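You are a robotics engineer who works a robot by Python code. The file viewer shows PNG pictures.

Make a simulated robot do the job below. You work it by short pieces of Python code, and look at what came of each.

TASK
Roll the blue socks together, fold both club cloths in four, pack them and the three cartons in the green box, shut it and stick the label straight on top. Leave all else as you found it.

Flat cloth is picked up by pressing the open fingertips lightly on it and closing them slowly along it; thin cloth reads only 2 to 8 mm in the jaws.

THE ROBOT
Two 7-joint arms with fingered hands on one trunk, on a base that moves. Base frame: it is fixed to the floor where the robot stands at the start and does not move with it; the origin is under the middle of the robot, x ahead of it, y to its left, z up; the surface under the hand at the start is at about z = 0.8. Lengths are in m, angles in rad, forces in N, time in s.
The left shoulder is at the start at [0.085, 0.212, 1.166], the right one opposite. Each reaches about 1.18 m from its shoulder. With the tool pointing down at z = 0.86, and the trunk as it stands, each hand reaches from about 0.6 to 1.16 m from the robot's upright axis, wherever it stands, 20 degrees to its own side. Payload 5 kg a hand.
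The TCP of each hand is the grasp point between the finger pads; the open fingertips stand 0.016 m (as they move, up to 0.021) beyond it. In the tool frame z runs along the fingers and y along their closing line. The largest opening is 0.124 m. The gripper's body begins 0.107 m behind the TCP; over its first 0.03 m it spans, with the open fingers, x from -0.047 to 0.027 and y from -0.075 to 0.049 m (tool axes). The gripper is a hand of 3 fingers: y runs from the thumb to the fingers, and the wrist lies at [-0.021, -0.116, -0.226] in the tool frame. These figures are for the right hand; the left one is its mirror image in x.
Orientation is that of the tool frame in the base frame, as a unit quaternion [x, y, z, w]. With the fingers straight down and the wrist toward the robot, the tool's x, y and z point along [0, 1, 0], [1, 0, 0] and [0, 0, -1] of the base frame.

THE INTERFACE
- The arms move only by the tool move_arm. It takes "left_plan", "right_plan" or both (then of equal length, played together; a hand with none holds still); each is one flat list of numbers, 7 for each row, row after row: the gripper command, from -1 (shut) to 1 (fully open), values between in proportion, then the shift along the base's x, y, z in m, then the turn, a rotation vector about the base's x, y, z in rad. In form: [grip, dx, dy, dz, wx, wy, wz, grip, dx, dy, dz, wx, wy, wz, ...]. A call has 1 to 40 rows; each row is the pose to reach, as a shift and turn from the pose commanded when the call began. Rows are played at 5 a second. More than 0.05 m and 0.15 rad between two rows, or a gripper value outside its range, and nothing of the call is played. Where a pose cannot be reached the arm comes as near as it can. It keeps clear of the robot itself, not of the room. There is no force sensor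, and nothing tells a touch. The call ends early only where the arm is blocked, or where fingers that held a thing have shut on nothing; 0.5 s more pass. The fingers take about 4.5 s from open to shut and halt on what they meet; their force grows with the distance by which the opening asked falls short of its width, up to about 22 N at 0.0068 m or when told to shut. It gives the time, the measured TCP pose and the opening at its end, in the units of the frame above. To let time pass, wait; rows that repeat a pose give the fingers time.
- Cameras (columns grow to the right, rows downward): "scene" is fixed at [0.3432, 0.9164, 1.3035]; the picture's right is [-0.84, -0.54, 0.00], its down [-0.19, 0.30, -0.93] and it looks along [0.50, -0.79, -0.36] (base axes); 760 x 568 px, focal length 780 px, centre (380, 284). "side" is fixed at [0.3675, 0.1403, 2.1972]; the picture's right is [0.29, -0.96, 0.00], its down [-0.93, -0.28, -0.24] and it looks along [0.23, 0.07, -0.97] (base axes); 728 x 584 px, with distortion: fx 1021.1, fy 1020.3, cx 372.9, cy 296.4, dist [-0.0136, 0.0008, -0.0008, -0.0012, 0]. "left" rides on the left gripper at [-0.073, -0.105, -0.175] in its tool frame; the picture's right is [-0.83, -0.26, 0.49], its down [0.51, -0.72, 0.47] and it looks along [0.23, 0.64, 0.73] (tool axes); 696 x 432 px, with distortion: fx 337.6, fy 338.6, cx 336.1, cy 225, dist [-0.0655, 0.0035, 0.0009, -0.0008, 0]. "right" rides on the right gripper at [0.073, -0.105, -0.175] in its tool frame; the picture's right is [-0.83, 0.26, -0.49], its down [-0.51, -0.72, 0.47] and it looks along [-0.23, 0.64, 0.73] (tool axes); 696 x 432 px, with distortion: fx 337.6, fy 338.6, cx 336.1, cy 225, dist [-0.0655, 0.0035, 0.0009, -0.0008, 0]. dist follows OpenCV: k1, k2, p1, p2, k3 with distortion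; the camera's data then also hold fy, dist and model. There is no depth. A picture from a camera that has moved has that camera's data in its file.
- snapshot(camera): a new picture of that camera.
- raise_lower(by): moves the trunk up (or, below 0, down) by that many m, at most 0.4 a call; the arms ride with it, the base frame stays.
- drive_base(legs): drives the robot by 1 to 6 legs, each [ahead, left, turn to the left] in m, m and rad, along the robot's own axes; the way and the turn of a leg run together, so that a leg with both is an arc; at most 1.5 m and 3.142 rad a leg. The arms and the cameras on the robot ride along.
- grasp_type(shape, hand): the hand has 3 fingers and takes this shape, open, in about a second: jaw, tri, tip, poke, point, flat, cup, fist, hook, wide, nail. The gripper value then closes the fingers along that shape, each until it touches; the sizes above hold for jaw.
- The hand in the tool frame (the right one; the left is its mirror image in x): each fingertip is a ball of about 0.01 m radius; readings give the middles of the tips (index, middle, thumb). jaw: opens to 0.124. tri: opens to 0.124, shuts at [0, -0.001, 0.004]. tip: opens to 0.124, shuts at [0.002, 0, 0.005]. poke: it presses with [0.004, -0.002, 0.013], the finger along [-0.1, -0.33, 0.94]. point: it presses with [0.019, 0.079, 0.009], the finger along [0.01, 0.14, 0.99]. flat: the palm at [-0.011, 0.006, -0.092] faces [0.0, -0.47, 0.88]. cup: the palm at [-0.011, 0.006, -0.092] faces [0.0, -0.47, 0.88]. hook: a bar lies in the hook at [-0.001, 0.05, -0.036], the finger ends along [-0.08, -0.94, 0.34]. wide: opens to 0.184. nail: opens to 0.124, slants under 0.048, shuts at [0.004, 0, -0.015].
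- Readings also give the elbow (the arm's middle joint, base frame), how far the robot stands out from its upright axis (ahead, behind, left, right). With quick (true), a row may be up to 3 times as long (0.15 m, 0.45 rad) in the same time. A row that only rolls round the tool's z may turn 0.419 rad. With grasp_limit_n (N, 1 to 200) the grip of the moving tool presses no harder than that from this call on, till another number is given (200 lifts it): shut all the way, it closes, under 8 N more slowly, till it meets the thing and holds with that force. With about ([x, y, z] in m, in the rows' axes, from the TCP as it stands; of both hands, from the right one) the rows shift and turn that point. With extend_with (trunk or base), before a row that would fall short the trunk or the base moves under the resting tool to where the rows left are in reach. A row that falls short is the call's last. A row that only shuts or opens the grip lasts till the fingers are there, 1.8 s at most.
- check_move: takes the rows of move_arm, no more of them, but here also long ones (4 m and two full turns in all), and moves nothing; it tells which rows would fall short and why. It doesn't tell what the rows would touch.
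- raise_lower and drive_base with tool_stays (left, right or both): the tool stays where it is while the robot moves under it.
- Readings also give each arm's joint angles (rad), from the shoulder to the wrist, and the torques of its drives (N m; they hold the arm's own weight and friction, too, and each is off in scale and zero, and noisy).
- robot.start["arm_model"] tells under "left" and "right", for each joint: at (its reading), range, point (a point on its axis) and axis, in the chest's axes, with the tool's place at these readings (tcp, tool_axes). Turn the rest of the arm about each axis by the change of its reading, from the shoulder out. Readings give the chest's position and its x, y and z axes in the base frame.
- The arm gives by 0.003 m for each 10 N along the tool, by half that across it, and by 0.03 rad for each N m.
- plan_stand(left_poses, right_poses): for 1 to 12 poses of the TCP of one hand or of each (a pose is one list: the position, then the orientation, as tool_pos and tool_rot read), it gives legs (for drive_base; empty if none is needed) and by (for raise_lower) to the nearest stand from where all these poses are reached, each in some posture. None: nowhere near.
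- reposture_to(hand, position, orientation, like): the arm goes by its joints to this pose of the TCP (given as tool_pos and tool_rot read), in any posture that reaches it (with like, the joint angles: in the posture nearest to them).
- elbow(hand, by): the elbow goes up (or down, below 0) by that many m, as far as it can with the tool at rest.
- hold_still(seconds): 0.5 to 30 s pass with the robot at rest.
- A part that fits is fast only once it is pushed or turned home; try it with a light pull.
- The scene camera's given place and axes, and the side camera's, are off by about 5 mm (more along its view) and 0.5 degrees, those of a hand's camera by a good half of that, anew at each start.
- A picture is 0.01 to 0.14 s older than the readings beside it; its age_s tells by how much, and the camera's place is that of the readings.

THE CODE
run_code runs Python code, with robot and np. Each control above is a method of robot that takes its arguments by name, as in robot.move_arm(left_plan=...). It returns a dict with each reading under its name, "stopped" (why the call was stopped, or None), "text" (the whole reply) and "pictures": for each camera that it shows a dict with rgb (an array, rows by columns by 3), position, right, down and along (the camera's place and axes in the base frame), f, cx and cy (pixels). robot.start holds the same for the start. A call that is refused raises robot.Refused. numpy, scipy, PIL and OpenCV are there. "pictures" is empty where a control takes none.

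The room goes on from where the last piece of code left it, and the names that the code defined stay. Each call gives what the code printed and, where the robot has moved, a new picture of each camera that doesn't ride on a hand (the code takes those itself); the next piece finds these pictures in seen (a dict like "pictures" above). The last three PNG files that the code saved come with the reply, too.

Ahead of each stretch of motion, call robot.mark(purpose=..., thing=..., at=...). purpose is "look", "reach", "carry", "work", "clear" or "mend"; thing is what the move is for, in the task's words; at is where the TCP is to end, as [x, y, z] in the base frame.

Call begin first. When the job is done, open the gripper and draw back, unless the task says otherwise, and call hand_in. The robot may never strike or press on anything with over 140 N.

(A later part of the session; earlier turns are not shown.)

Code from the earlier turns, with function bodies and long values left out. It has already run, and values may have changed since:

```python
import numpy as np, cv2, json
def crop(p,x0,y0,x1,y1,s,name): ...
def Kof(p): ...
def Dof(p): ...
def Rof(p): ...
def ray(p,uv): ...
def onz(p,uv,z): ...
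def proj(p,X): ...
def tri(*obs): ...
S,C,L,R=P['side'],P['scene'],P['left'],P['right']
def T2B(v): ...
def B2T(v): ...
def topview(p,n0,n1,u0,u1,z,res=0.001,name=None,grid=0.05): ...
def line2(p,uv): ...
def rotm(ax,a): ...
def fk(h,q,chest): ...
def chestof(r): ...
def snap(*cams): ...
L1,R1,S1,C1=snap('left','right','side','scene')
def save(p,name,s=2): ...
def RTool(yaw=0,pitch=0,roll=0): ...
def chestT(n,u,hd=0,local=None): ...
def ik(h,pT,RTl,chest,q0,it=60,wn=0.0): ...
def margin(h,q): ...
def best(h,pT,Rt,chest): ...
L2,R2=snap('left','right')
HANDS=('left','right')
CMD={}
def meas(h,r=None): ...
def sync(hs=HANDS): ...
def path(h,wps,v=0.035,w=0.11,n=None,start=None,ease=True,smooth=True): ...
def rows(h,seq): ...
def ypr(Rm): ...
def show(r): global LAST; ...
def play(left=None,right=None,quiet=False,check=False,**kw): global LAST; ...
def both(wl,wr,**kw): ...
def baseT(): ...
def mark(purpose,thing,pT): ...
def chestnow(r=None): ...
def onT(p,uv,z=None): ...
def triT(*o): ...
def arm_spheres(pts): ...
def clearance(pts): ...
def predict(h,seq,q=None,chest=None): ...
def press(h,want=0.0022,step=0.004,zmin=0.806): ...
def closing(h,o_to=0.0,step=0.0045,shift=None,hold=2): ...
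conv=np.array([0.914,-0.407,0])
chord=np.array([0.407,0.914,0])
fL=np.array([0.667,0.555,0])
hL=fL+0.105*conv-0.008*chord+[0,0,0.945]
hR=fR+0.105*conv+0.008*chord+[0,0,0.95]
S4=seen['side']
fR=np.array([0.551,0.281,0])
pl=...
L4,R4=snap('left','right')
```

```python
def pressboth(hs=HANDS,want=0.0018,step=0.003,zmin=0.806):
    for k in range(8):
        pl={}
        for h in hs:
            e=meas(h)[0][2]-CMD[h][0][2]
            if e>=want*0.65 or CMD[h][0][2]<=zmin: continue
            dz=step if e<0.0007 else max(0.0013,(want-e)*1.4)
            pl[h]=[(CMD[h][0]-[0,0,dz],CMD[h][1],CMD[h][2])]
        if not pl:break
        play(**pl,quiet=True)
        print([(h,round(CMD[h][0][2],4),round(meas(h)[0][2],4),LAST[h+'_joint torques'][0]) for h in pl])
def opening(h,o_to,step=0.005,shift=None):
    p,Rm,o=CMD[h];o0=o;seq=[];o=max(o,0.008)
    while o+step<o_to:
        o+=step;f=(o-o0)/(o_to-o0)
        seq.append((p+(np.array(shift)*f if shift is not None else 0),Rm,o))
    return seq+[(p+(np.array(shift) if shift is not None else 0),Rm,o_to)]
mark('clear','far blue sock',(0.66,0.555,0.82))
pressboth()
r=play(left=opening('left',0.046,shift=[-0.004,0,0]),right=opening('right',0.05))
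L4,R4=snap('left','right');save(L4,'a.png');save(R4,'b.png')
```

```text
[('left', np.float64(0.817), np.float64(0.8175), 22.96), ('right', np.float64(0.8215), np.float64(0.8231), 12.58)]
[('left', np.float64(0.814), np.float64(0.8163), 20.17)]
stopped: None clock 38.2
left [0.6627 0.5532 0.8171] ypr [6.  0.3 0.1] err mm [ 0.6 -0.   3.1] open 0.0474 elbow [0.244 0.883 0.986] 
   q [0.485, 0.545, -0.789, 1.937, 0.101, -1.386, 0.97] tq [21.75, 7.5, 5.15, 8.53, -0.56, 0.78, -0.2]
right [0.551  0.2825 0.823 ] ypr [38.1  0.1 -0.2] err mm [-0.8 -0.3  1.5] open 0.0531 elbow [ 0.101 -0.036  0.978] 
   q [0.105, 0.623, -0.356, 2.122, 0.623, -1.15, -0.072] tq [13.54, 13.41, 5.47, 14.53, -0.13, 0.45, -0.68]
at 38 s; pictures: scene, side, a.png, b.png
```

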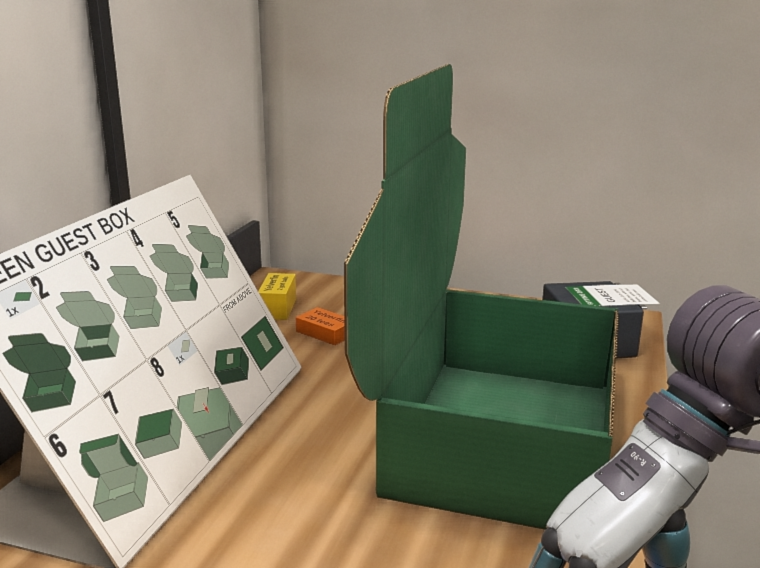

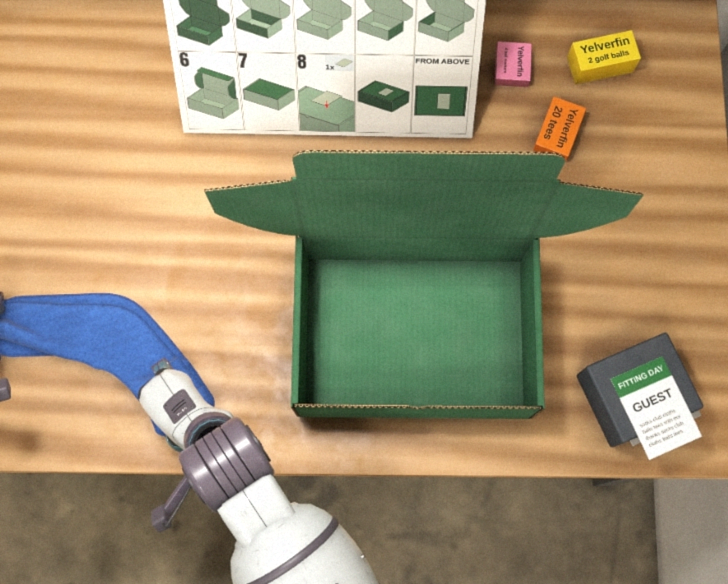

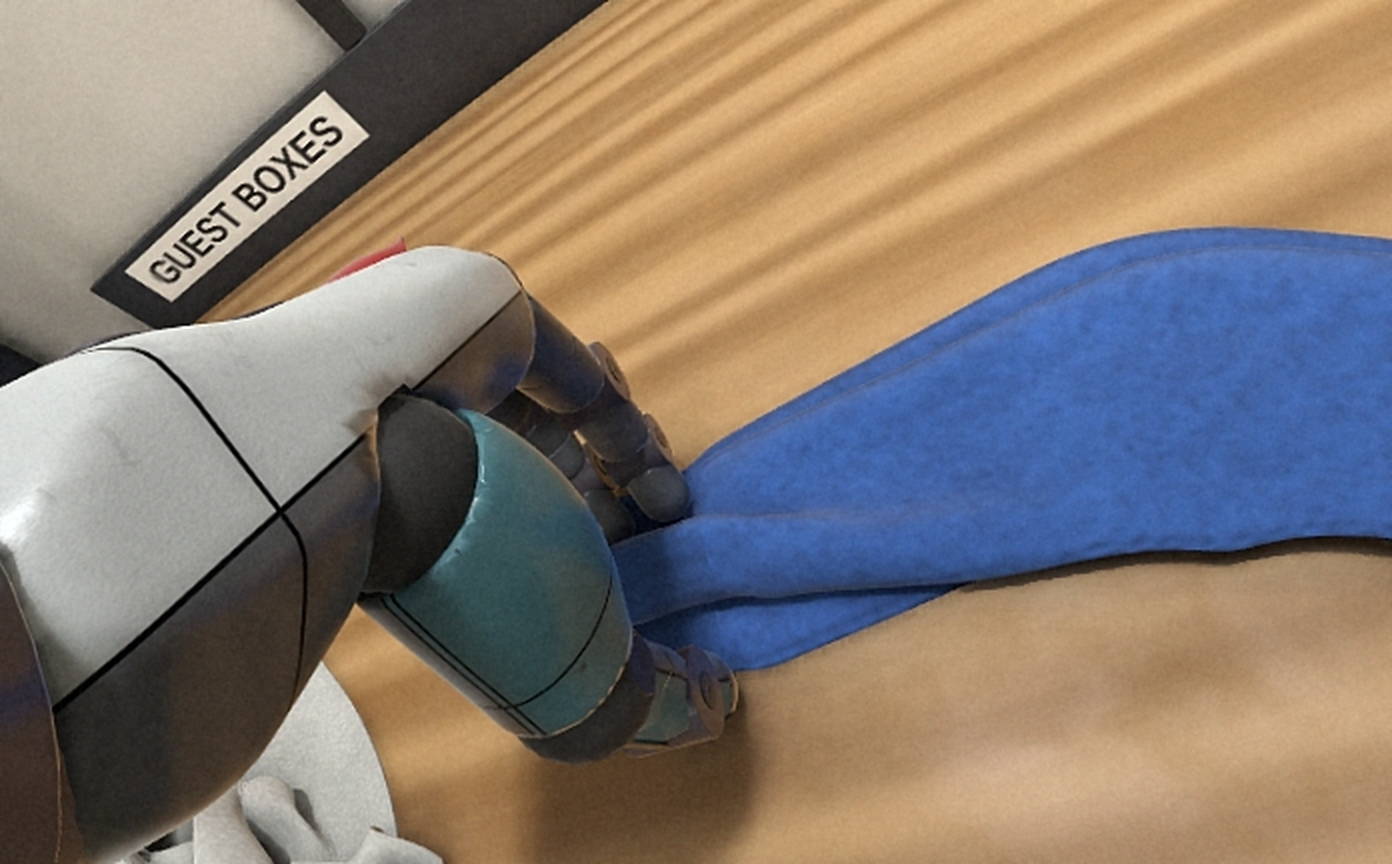

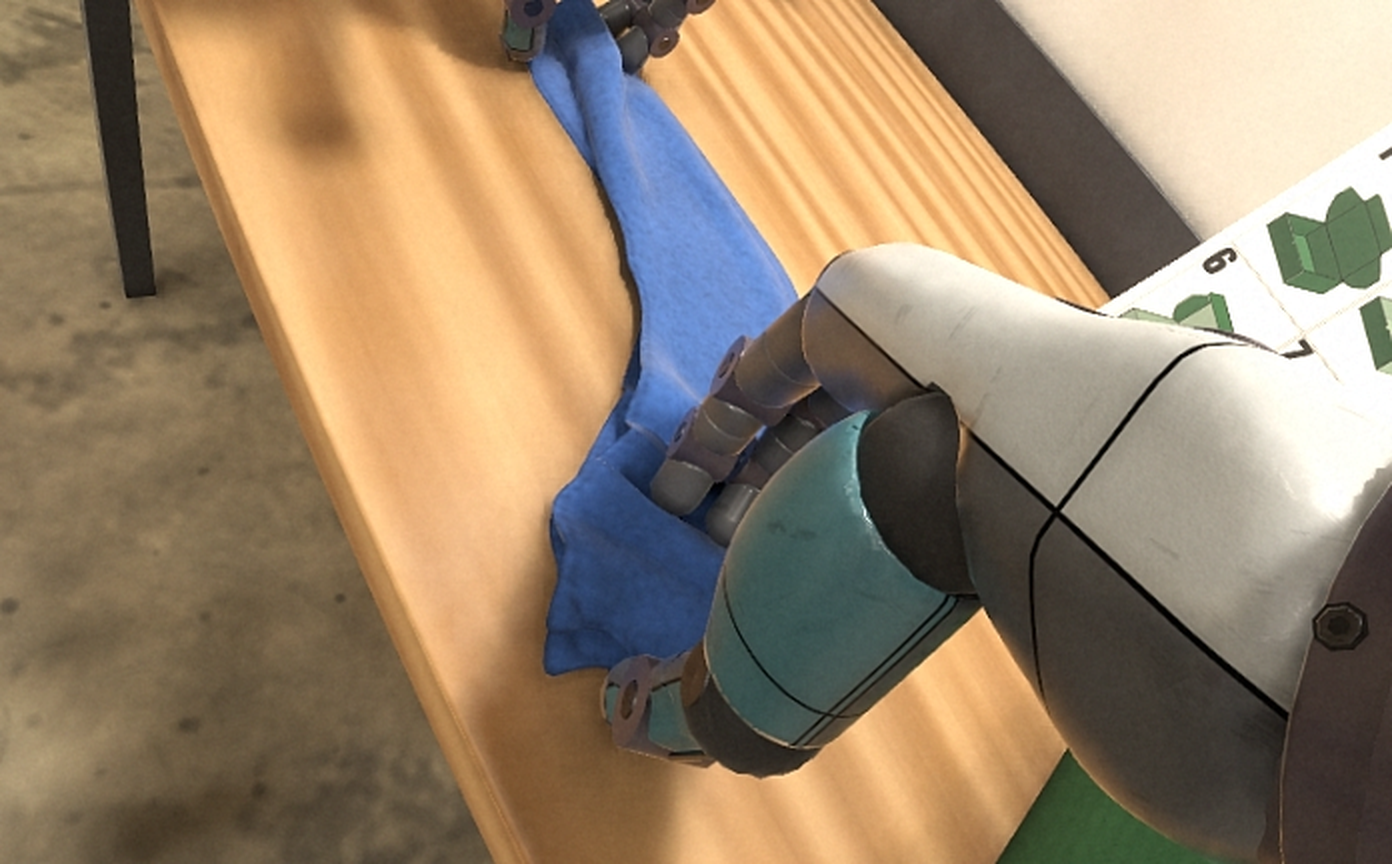

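```python
def hv(yaw): return np.array([np.cos(np.radians(yaw)),np.sin(np.radians(yaw)),0])
def tippose(org,yaw,F,Th,o=None):
    "pose from finger/thumb ball centres (s,z) in the vertical plane through org along yaw"
    F=np.array(F,float);Th=np.array(Th,float);d=F-Th
    pit=np.degrees(np.arctan2(d[1],d[0]));Rm=RTool(yaw,pit);m=(F+Th)/2
    p=np.array([org[0],org[1],0])+hv(yaw)*m[0]+[0,0,m[1]]-0.0045*Rm[:,2]+0.001*Rm[:,1]
    return p,Rm,max(0,np.linalg.norm(d)-0.0215) if o is None else o
mark('clear','blue socks',(0.55,0.56,0.90))
pl=path('left',[((0.66,0.553,0.86),None,None),((0.55,0.56,0.90),RTool(-45),None)],v=0.025)
predict('left',pl)
r=play(left=pl,quiet=True)
L4,R4=snap('left','right');save(L4,'a.png')
mark('work','blue socks',(0.551,0.283,0.82))
org=(0.551,0.2825);seq=[]
for f in np.linspace(0,1,10)[1:]:
    seq.append(tippose(org,38.3,(0.036-0.019*f,0.8168),(-0.039+0.023*f,0.8148)))
p_,R_,_=tippose(org,38.3,(0.013,0.8168),(-0.010,0.8145))
seq+=[(p_,R_,0.0)]*2
r=play(right=seq);print(r['right_fingertips'])
L5,R5=snap('left','right');save(L5,'b.png');save(R5,'c.png')
```

```text
left q [ 0.55  0.9  -0.85  2.22  0.75 -1.07  0.26] elbow [0.225 1.015 1.093] err 0.0002 margin 0.3 {}
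stopped: None clock 43.9
left [0.5504 0.5603 0.9003] ypr [-45.  -0.   0.] err mm [0.4 0.3 0.3] open 0.0453 elbow [0.227 1.016 1.095] 
   q [0.557, 0.906, -0.853, 2.215, 0.747, -1.063, 0.258] tq [20.72, 11.98, 6.89, 8.28, 0.03, 1.88, -0.04]
right [0.5515 0.283  0.8238] ypr [38.2  5.7  0. ] err mm [-1.1 -0.8  3.6] open 0.0 elbow [ 0.078 -0.041  0.982] 
   q [0.044, 0.634, -0.321, 2.129, 0.642, -1.023, -0.105] tq [11.05, 14.3, 3.84, 12.65, -0.32, 0.21, -0.77]
[[0.0082, 0.0062, 0.0054], [-0.0165, 0.0077, 0.0067], [0.0001, -0.0164, 0.0049]]
at 45 s; pictures: scene, side, a.png, b.png, c.png
```

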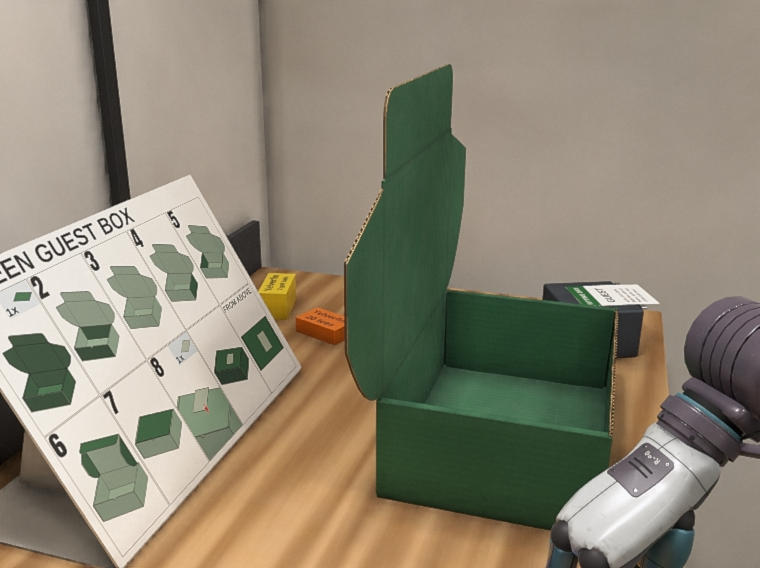

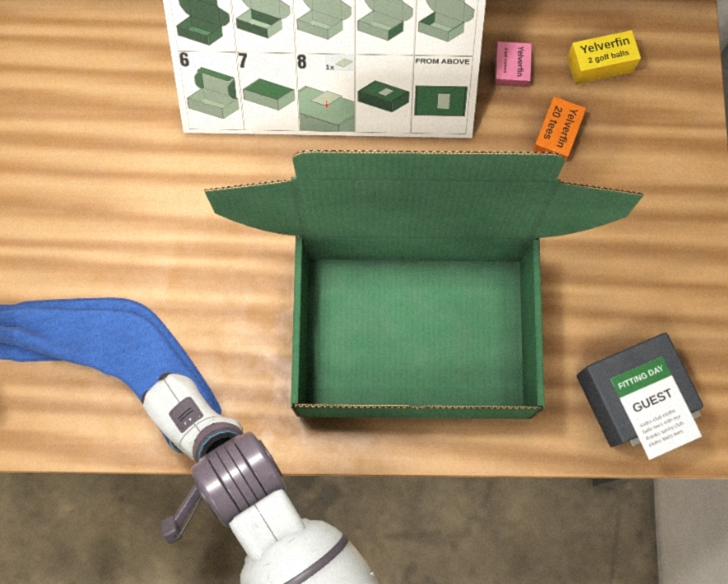

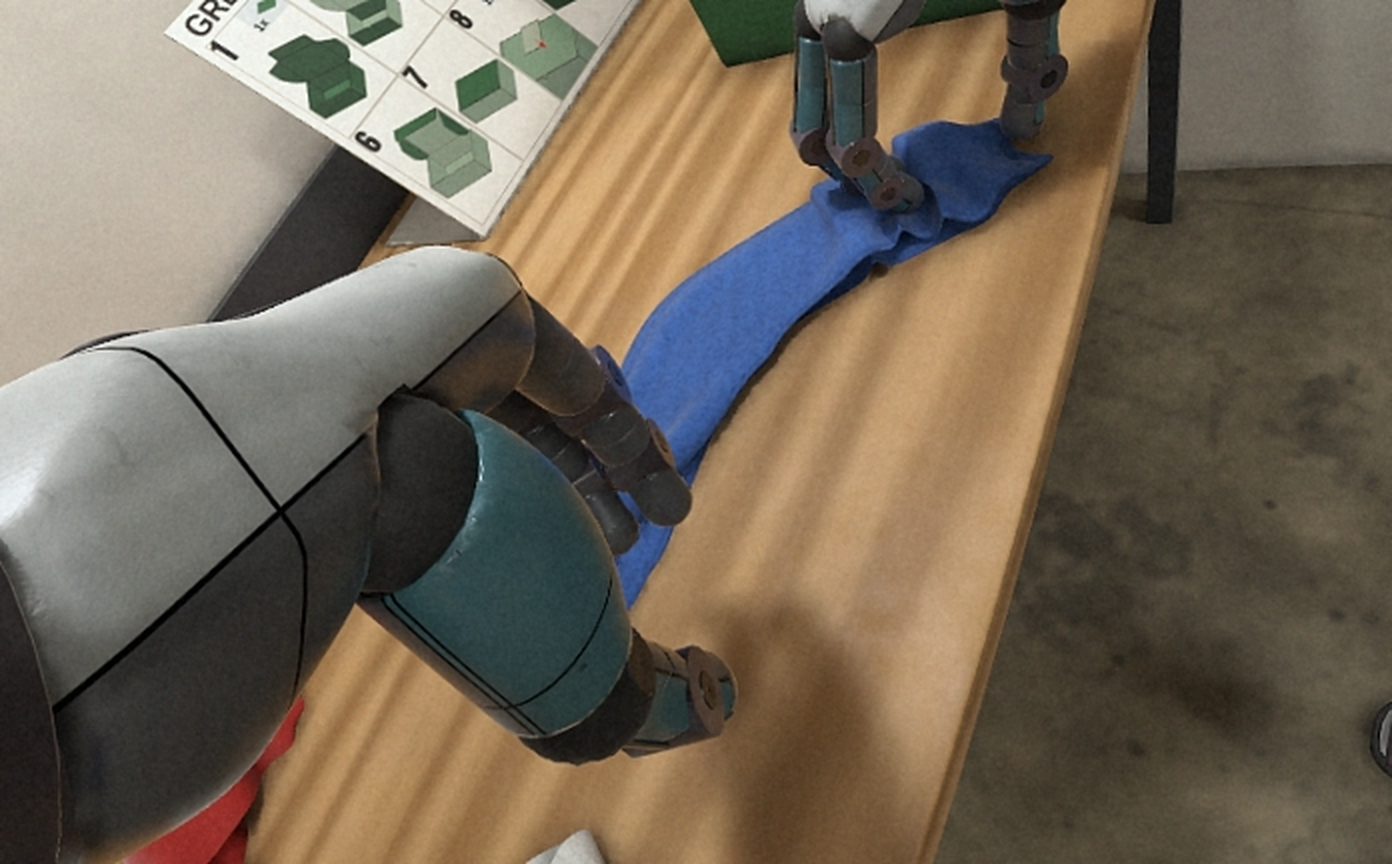

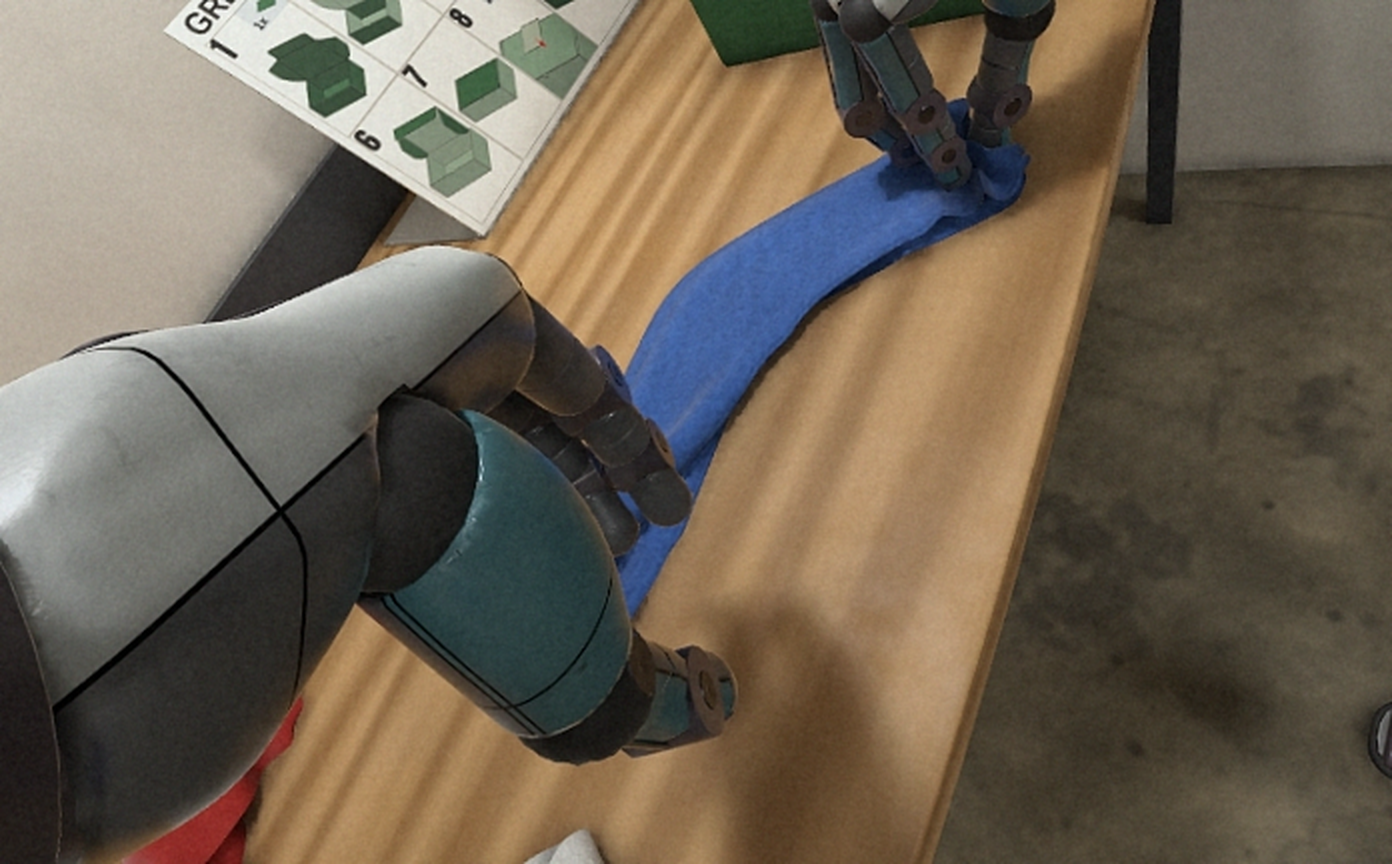

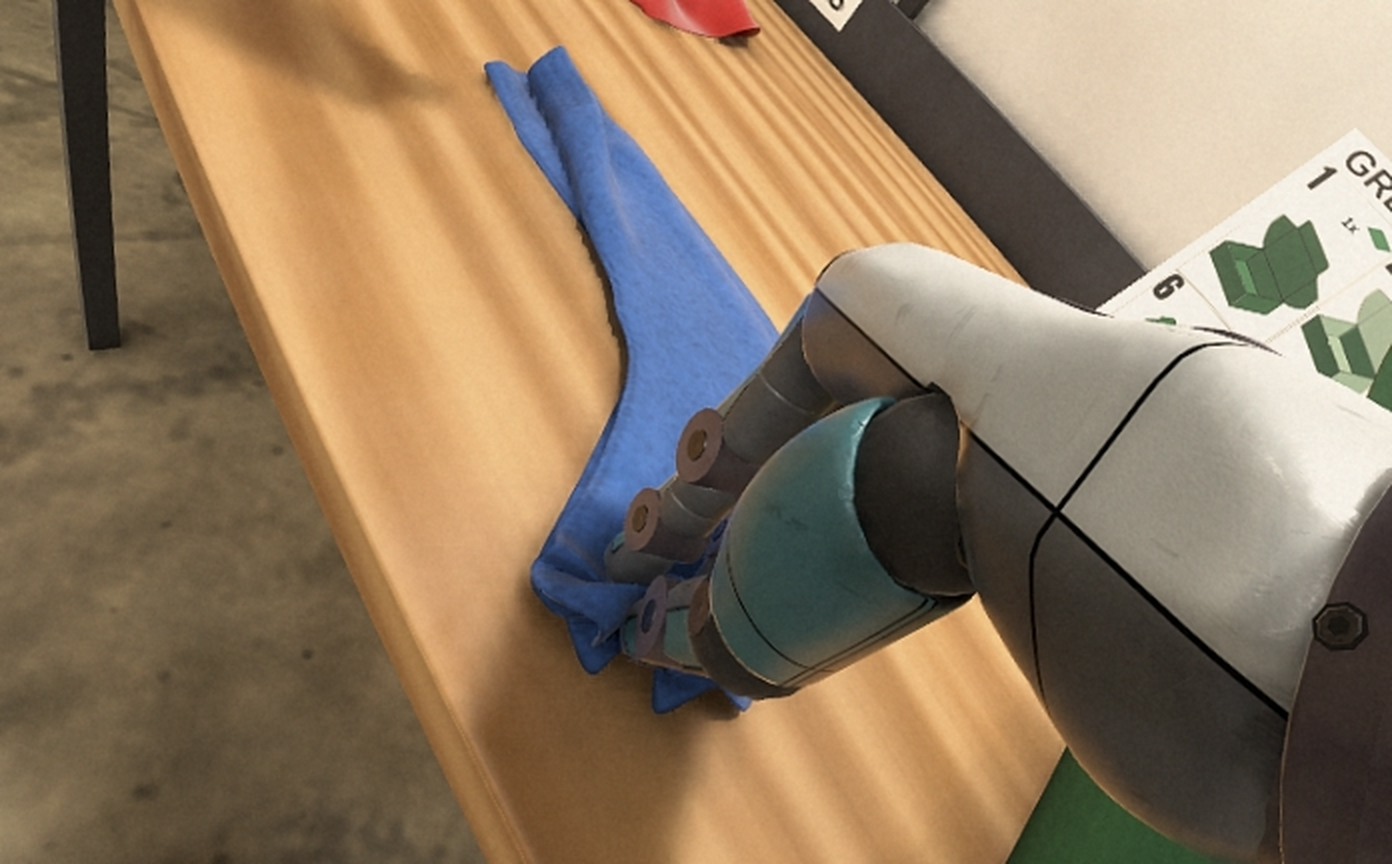

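```python
def zoom(p,x0,y0,x1,y1,s,name,gamma=0.7):
    g=(255*(p['rgb']/255.)**gamma).astype('u1');crop(g,x0,y0,x1,y1,s,name)
zoom(L4,380,0,560,150,7,'a.png');zoom(L5,380,0,560,150,7,'b.png');zoom(R5,240,200,420,380,6,'c.png')
```

```text
at 45 s; pictures: a.png, b.png, c.png
```

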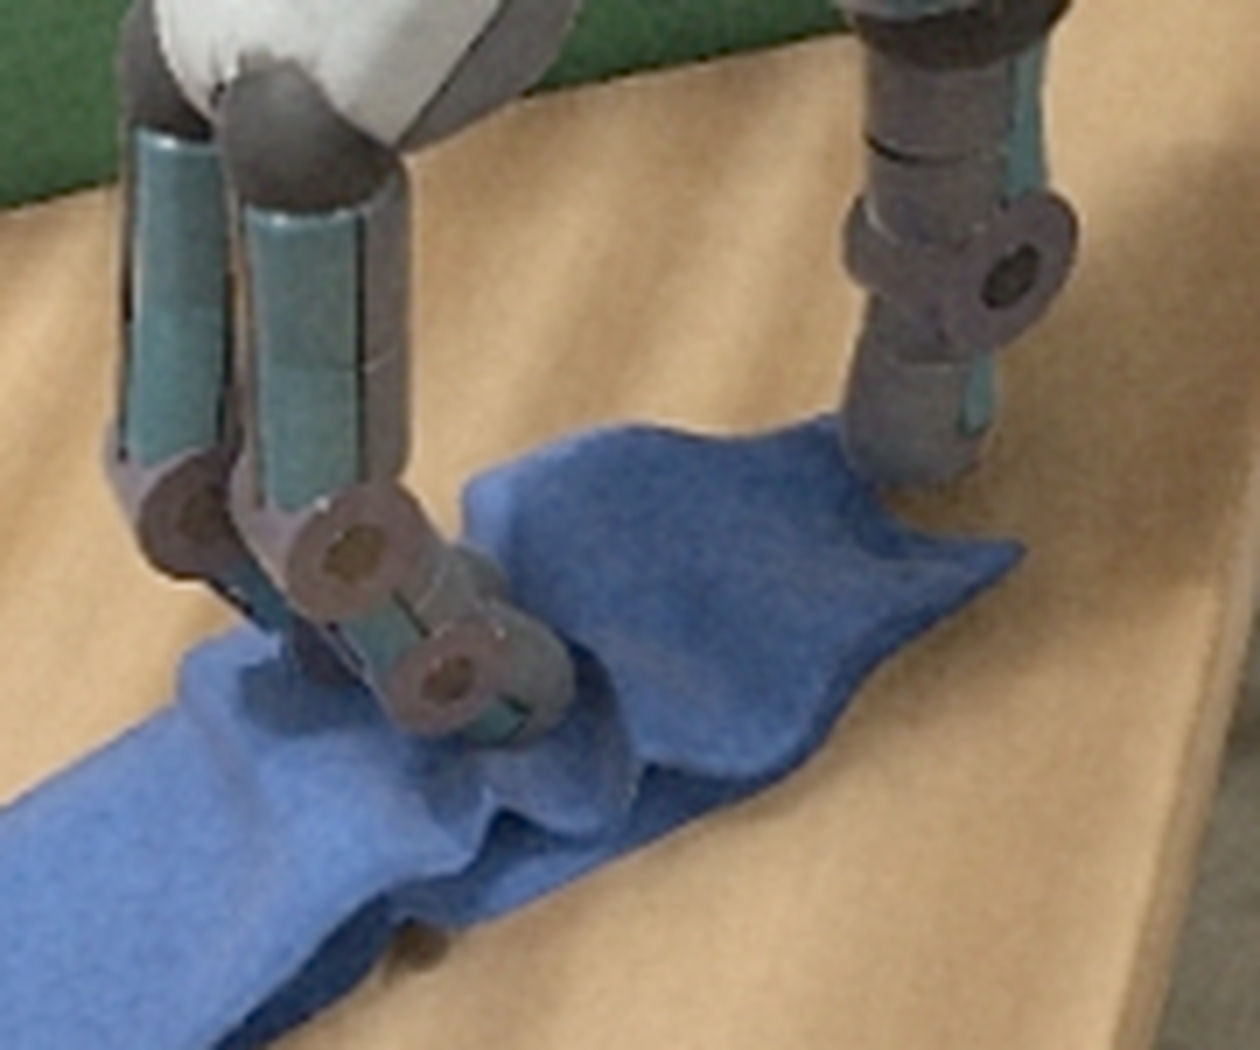

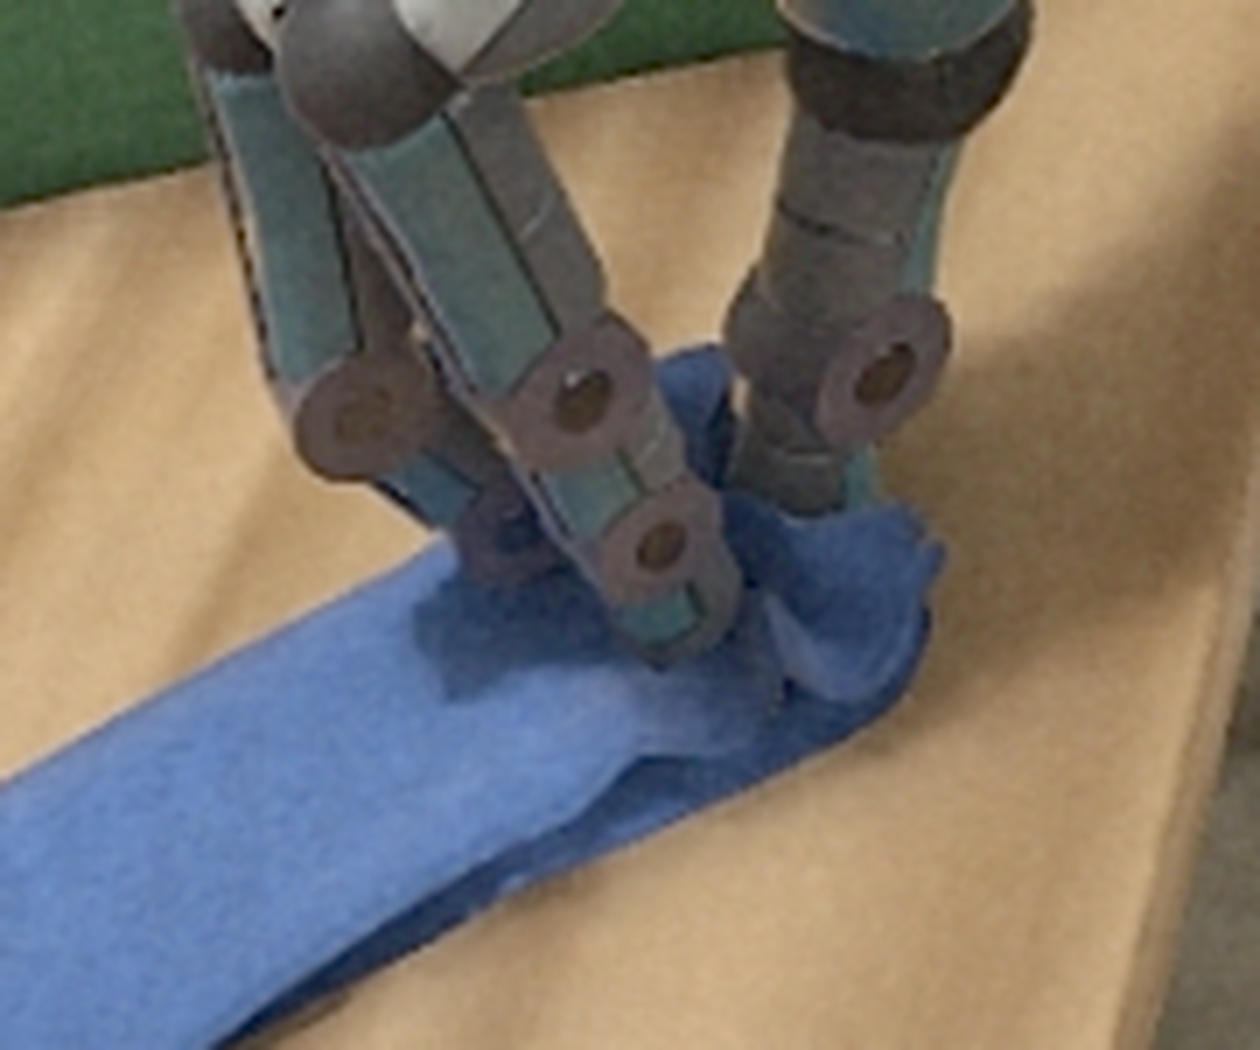

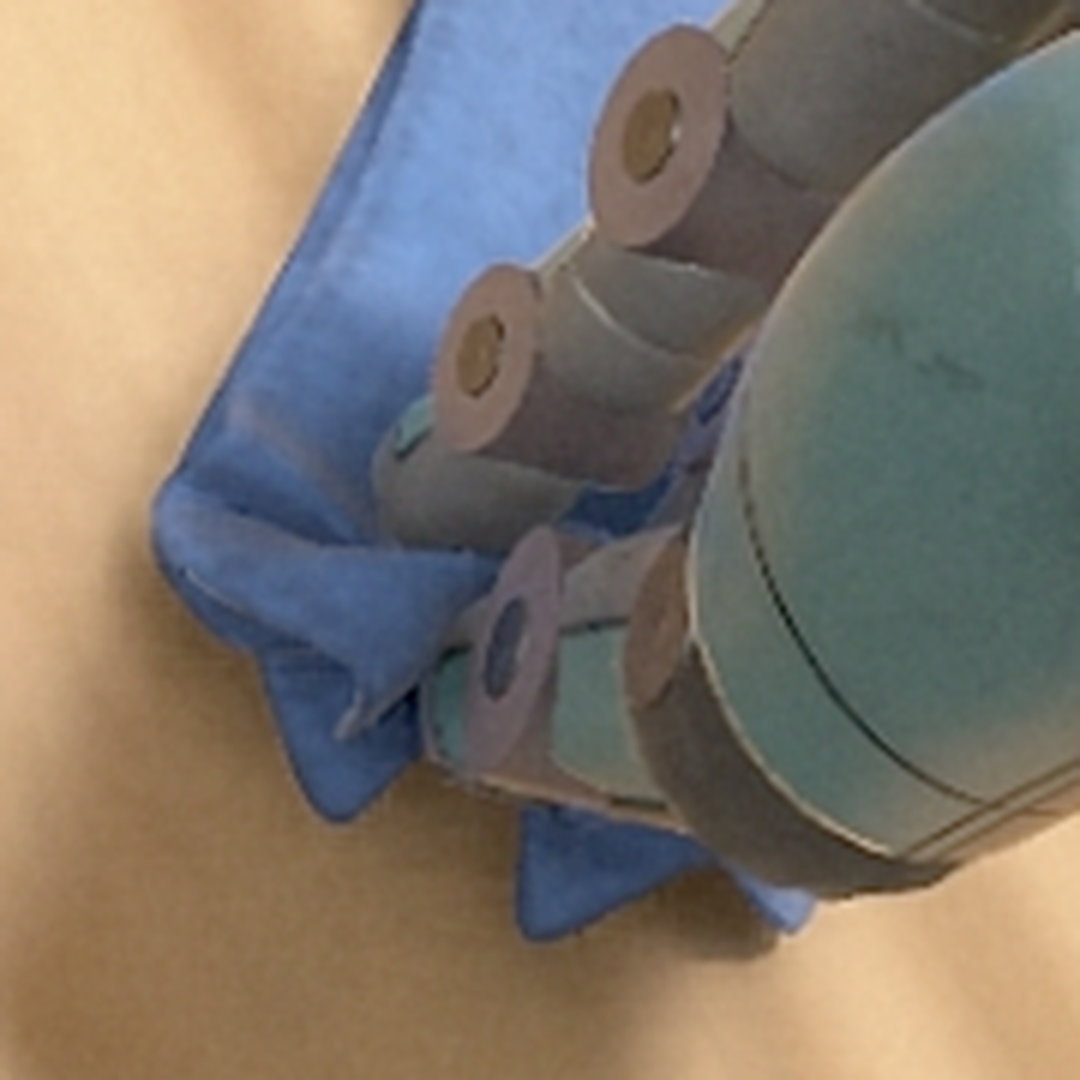

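```python
def sp(org,yaw,s,z,pit,o=None): return (np.array([org[0],org[1],0])+hv(yaw)*s+[0,0,z],RTool(yaw,pit),o)
pl=path('right',[sp(org,38.3,0.003,0.836,2,0),sp(org,38.3,0.016,0.858,-16,0)],v=0.012,w=0.07)
predict('right',pl)
r=play(right=pl);print(r['right_fingertips'])
L5,R5=snap('left','right');zoom(L5,340,0,560,180,6,'b.png');zoom(R5,220,180,440,400,5,'c.png')
```

```text
right q [ 0.35  0.57 -0.48  2.07  0.64 -1.56  0.03] elbow [ 0.199 -0.01   0.979] err 0.0 margin 0.37 {'box': 0.097}
stopped: None clock 47.4
left [0.5509 0.5602 0.9002] ypr [-45.   -0.1   0.1] err mm [0.9 0.2 0.2] open 0.0453 elbow [0.227 1.016 1.095] 
   q [0.557, 0.906, -0.853, 2.215, 0.747, -1.063, 0.258] tq [21.43, 12.8, 7.62, 9.23, -0.22, 1.86, -0.05]
right [0.5641 0.2934 0.857 ] ypr [ 38.4 -16.    0.1] err mm [ 0.6  0.9 -1. ] open 0.0 elbow [ 0.2   -0.009  0.979] 
   q [0.354, 0.567, -0.48, 2.068, 0.637, -1.56, 0.026] tq [22.17, 10.19, 6.9, 15.89, -0.08, 0.22, -0.67]
[[0.006, 0.0051, 0.0054], [-0.0154, 0.005, 0.0045], [-0.0031, -0.0137, 0.0042]]
at 47 s; pictures: scene, side, b.png, c.png
```

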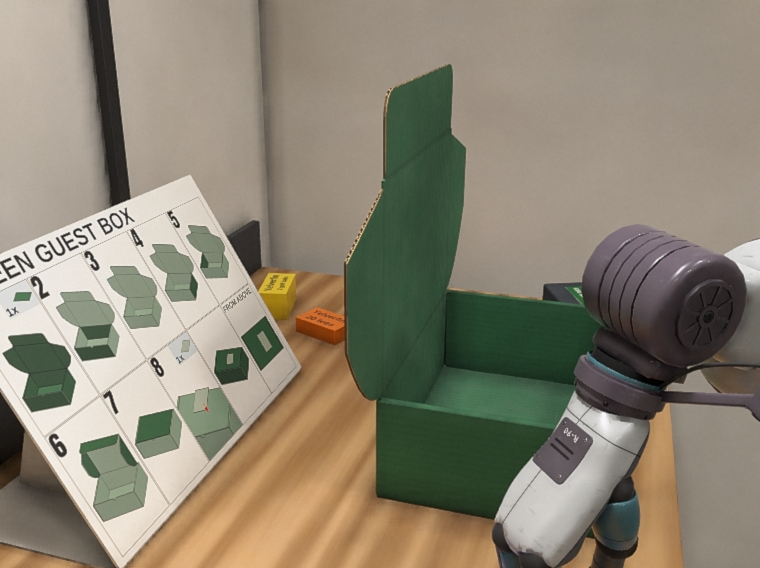

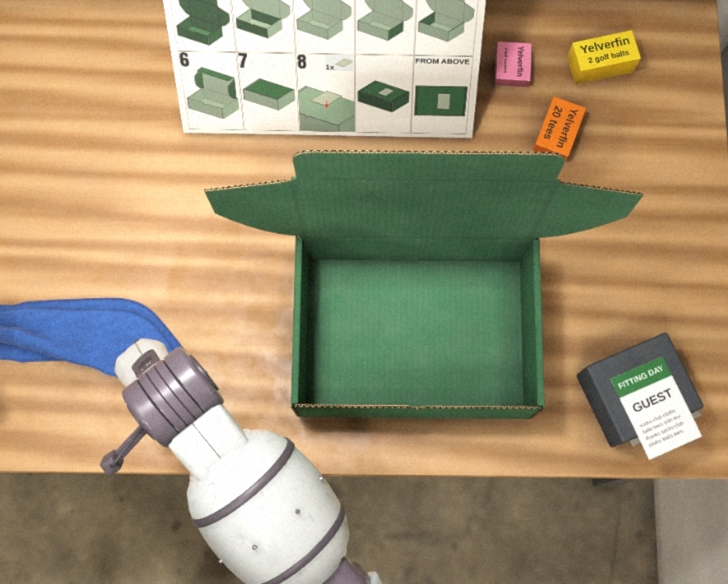

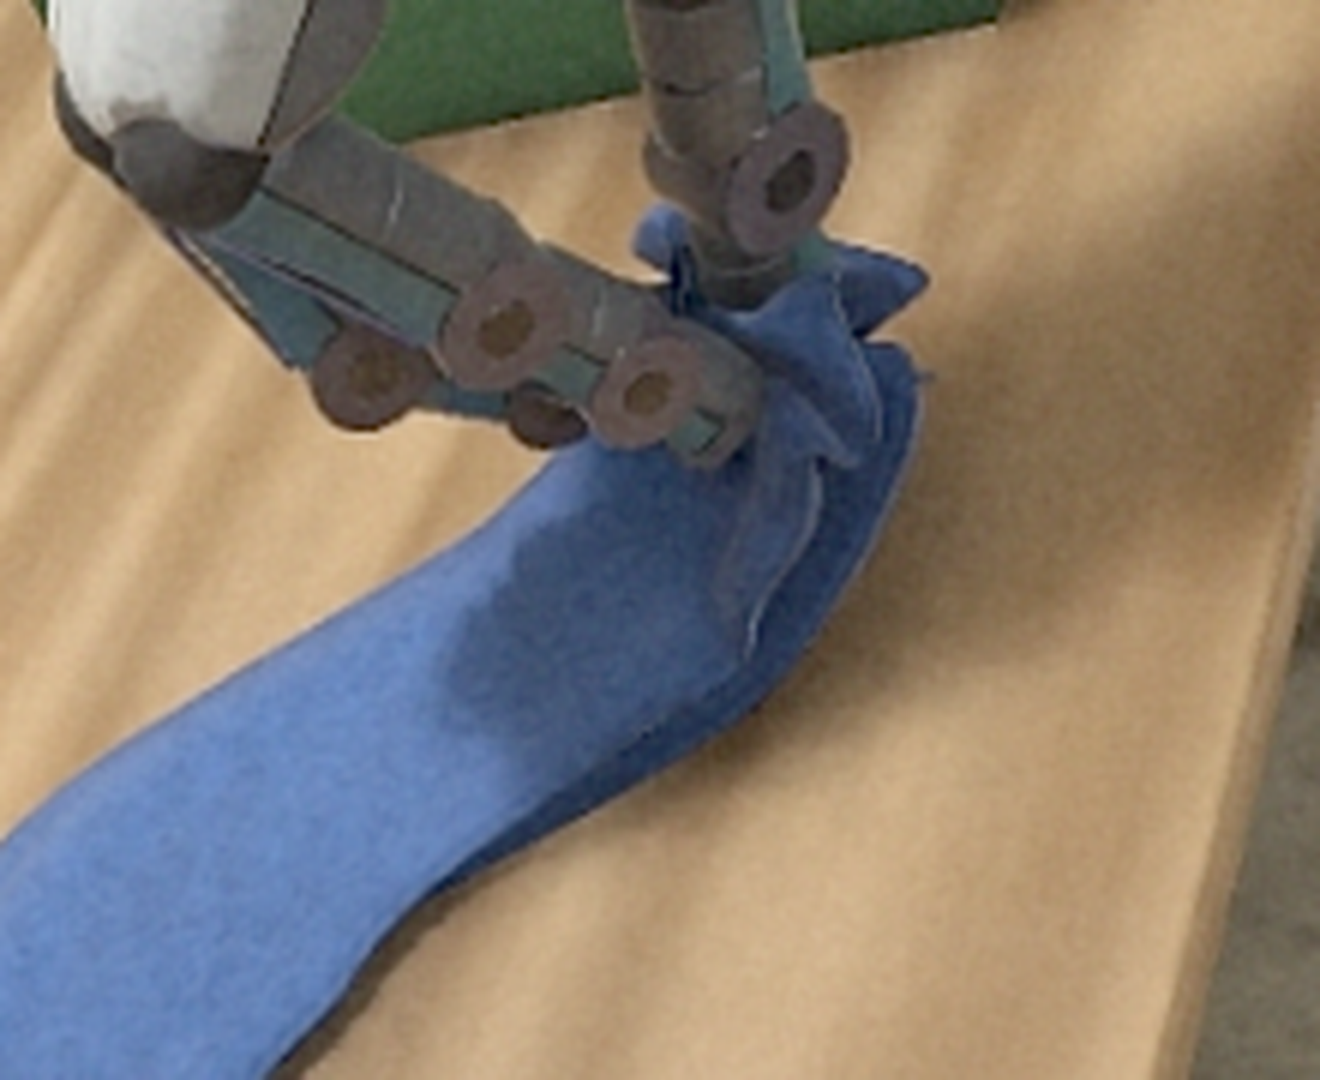

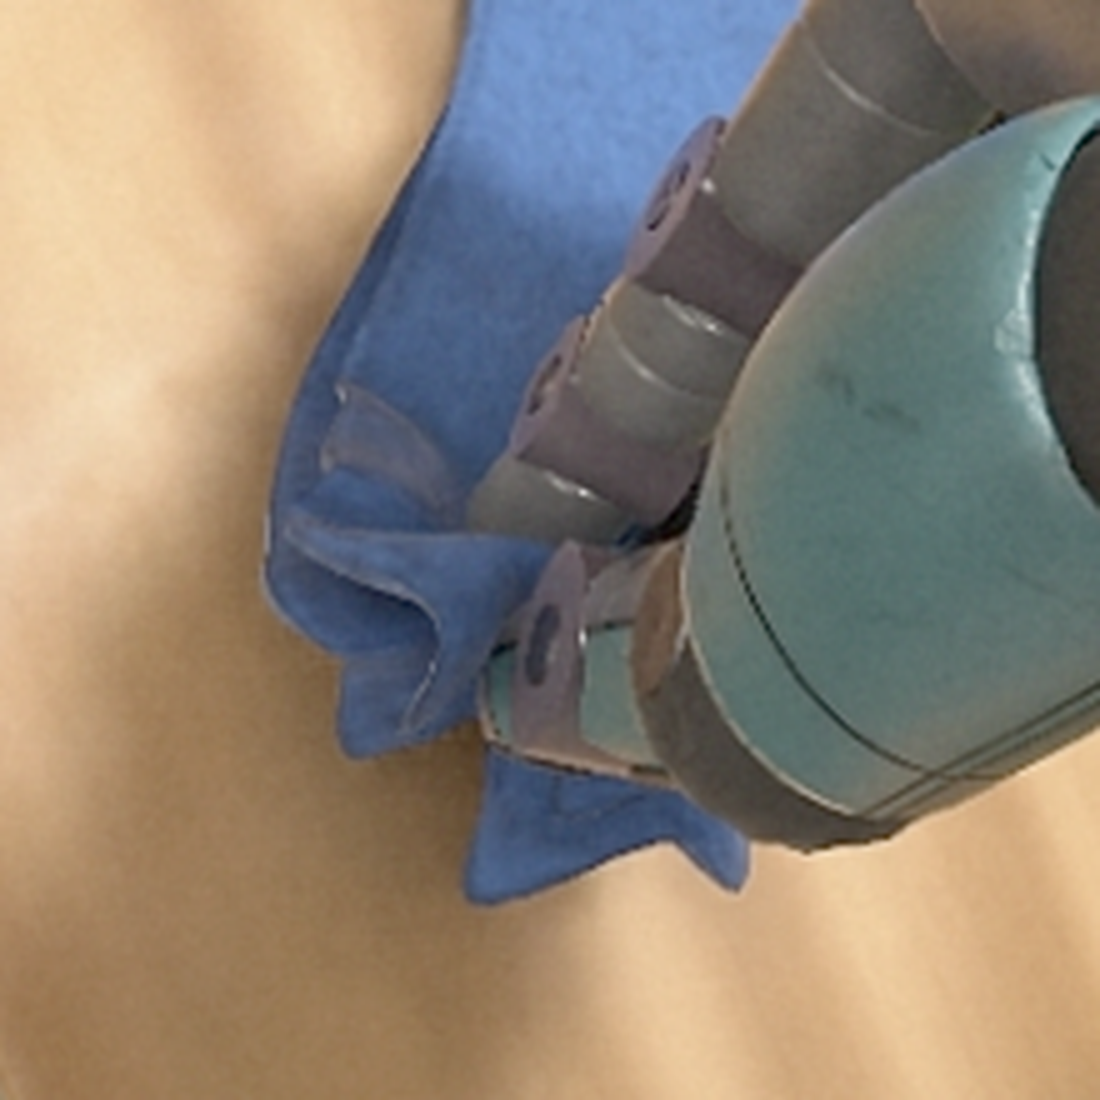

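```python
pl=path('right',[sp(org,38.3,0.042,0.860,-26,0),sp(org,38.3,0.068,0.848,-33,0),sp(org,38.3,0.076,0.832,-35,0)],v=0.012,w=0.07)
predict('right',pl)
r=play(right=pl);print(r['right_fingertips'])
L5,R5=snap('left','right');zoom(L5,320,0,540,180,6,'b.png');zoom(R5,220,180,440,400,5,'c.png')
```

```text
right q [ 0.61  0.4  -0.66  1.74  0.61 -1.82  0.04] elbow [0.309 0.07  0.986] err 0.0001 margin 0.18 {'box': 0.076, 'lid': 0.095}
stopped: None clock 49.6
left [0.5509 0.5602 0.9003] ypr [-45.  -0.   0.] err mm [0.9 0.2 0.3] open 0.0453 elbow [0.227 1.016 1.095] 
   q [0.557, 0.906, -0.853, 2.215, 0.747, -1.063, 0.258] tq [20.79, 12.54, 7.09, 8.61, -0.12, 2.07, -0.11]
right [0.6107 0.3304 0.831 ] ypr [ 38.1 -34.9   0. ] err mm [ 0.1  0.8 -1. ] open 0.0 elbow [0.309 0.07  0.986] 
   q [0.606, 0.394, -0.656, 1.737, 0.604, -1.82, 0.04] tq [29.36, 3.44, 7.05, 15.59, -0.06, -0.15, -0.81]
[[0.006, 0.0051, 0.0054], [-0.0154, 0.005, 0.0045], [-0.0031, -0.0137, 0.0042]]
at 50 s; pictures: scene, side, b.png, c.png
```

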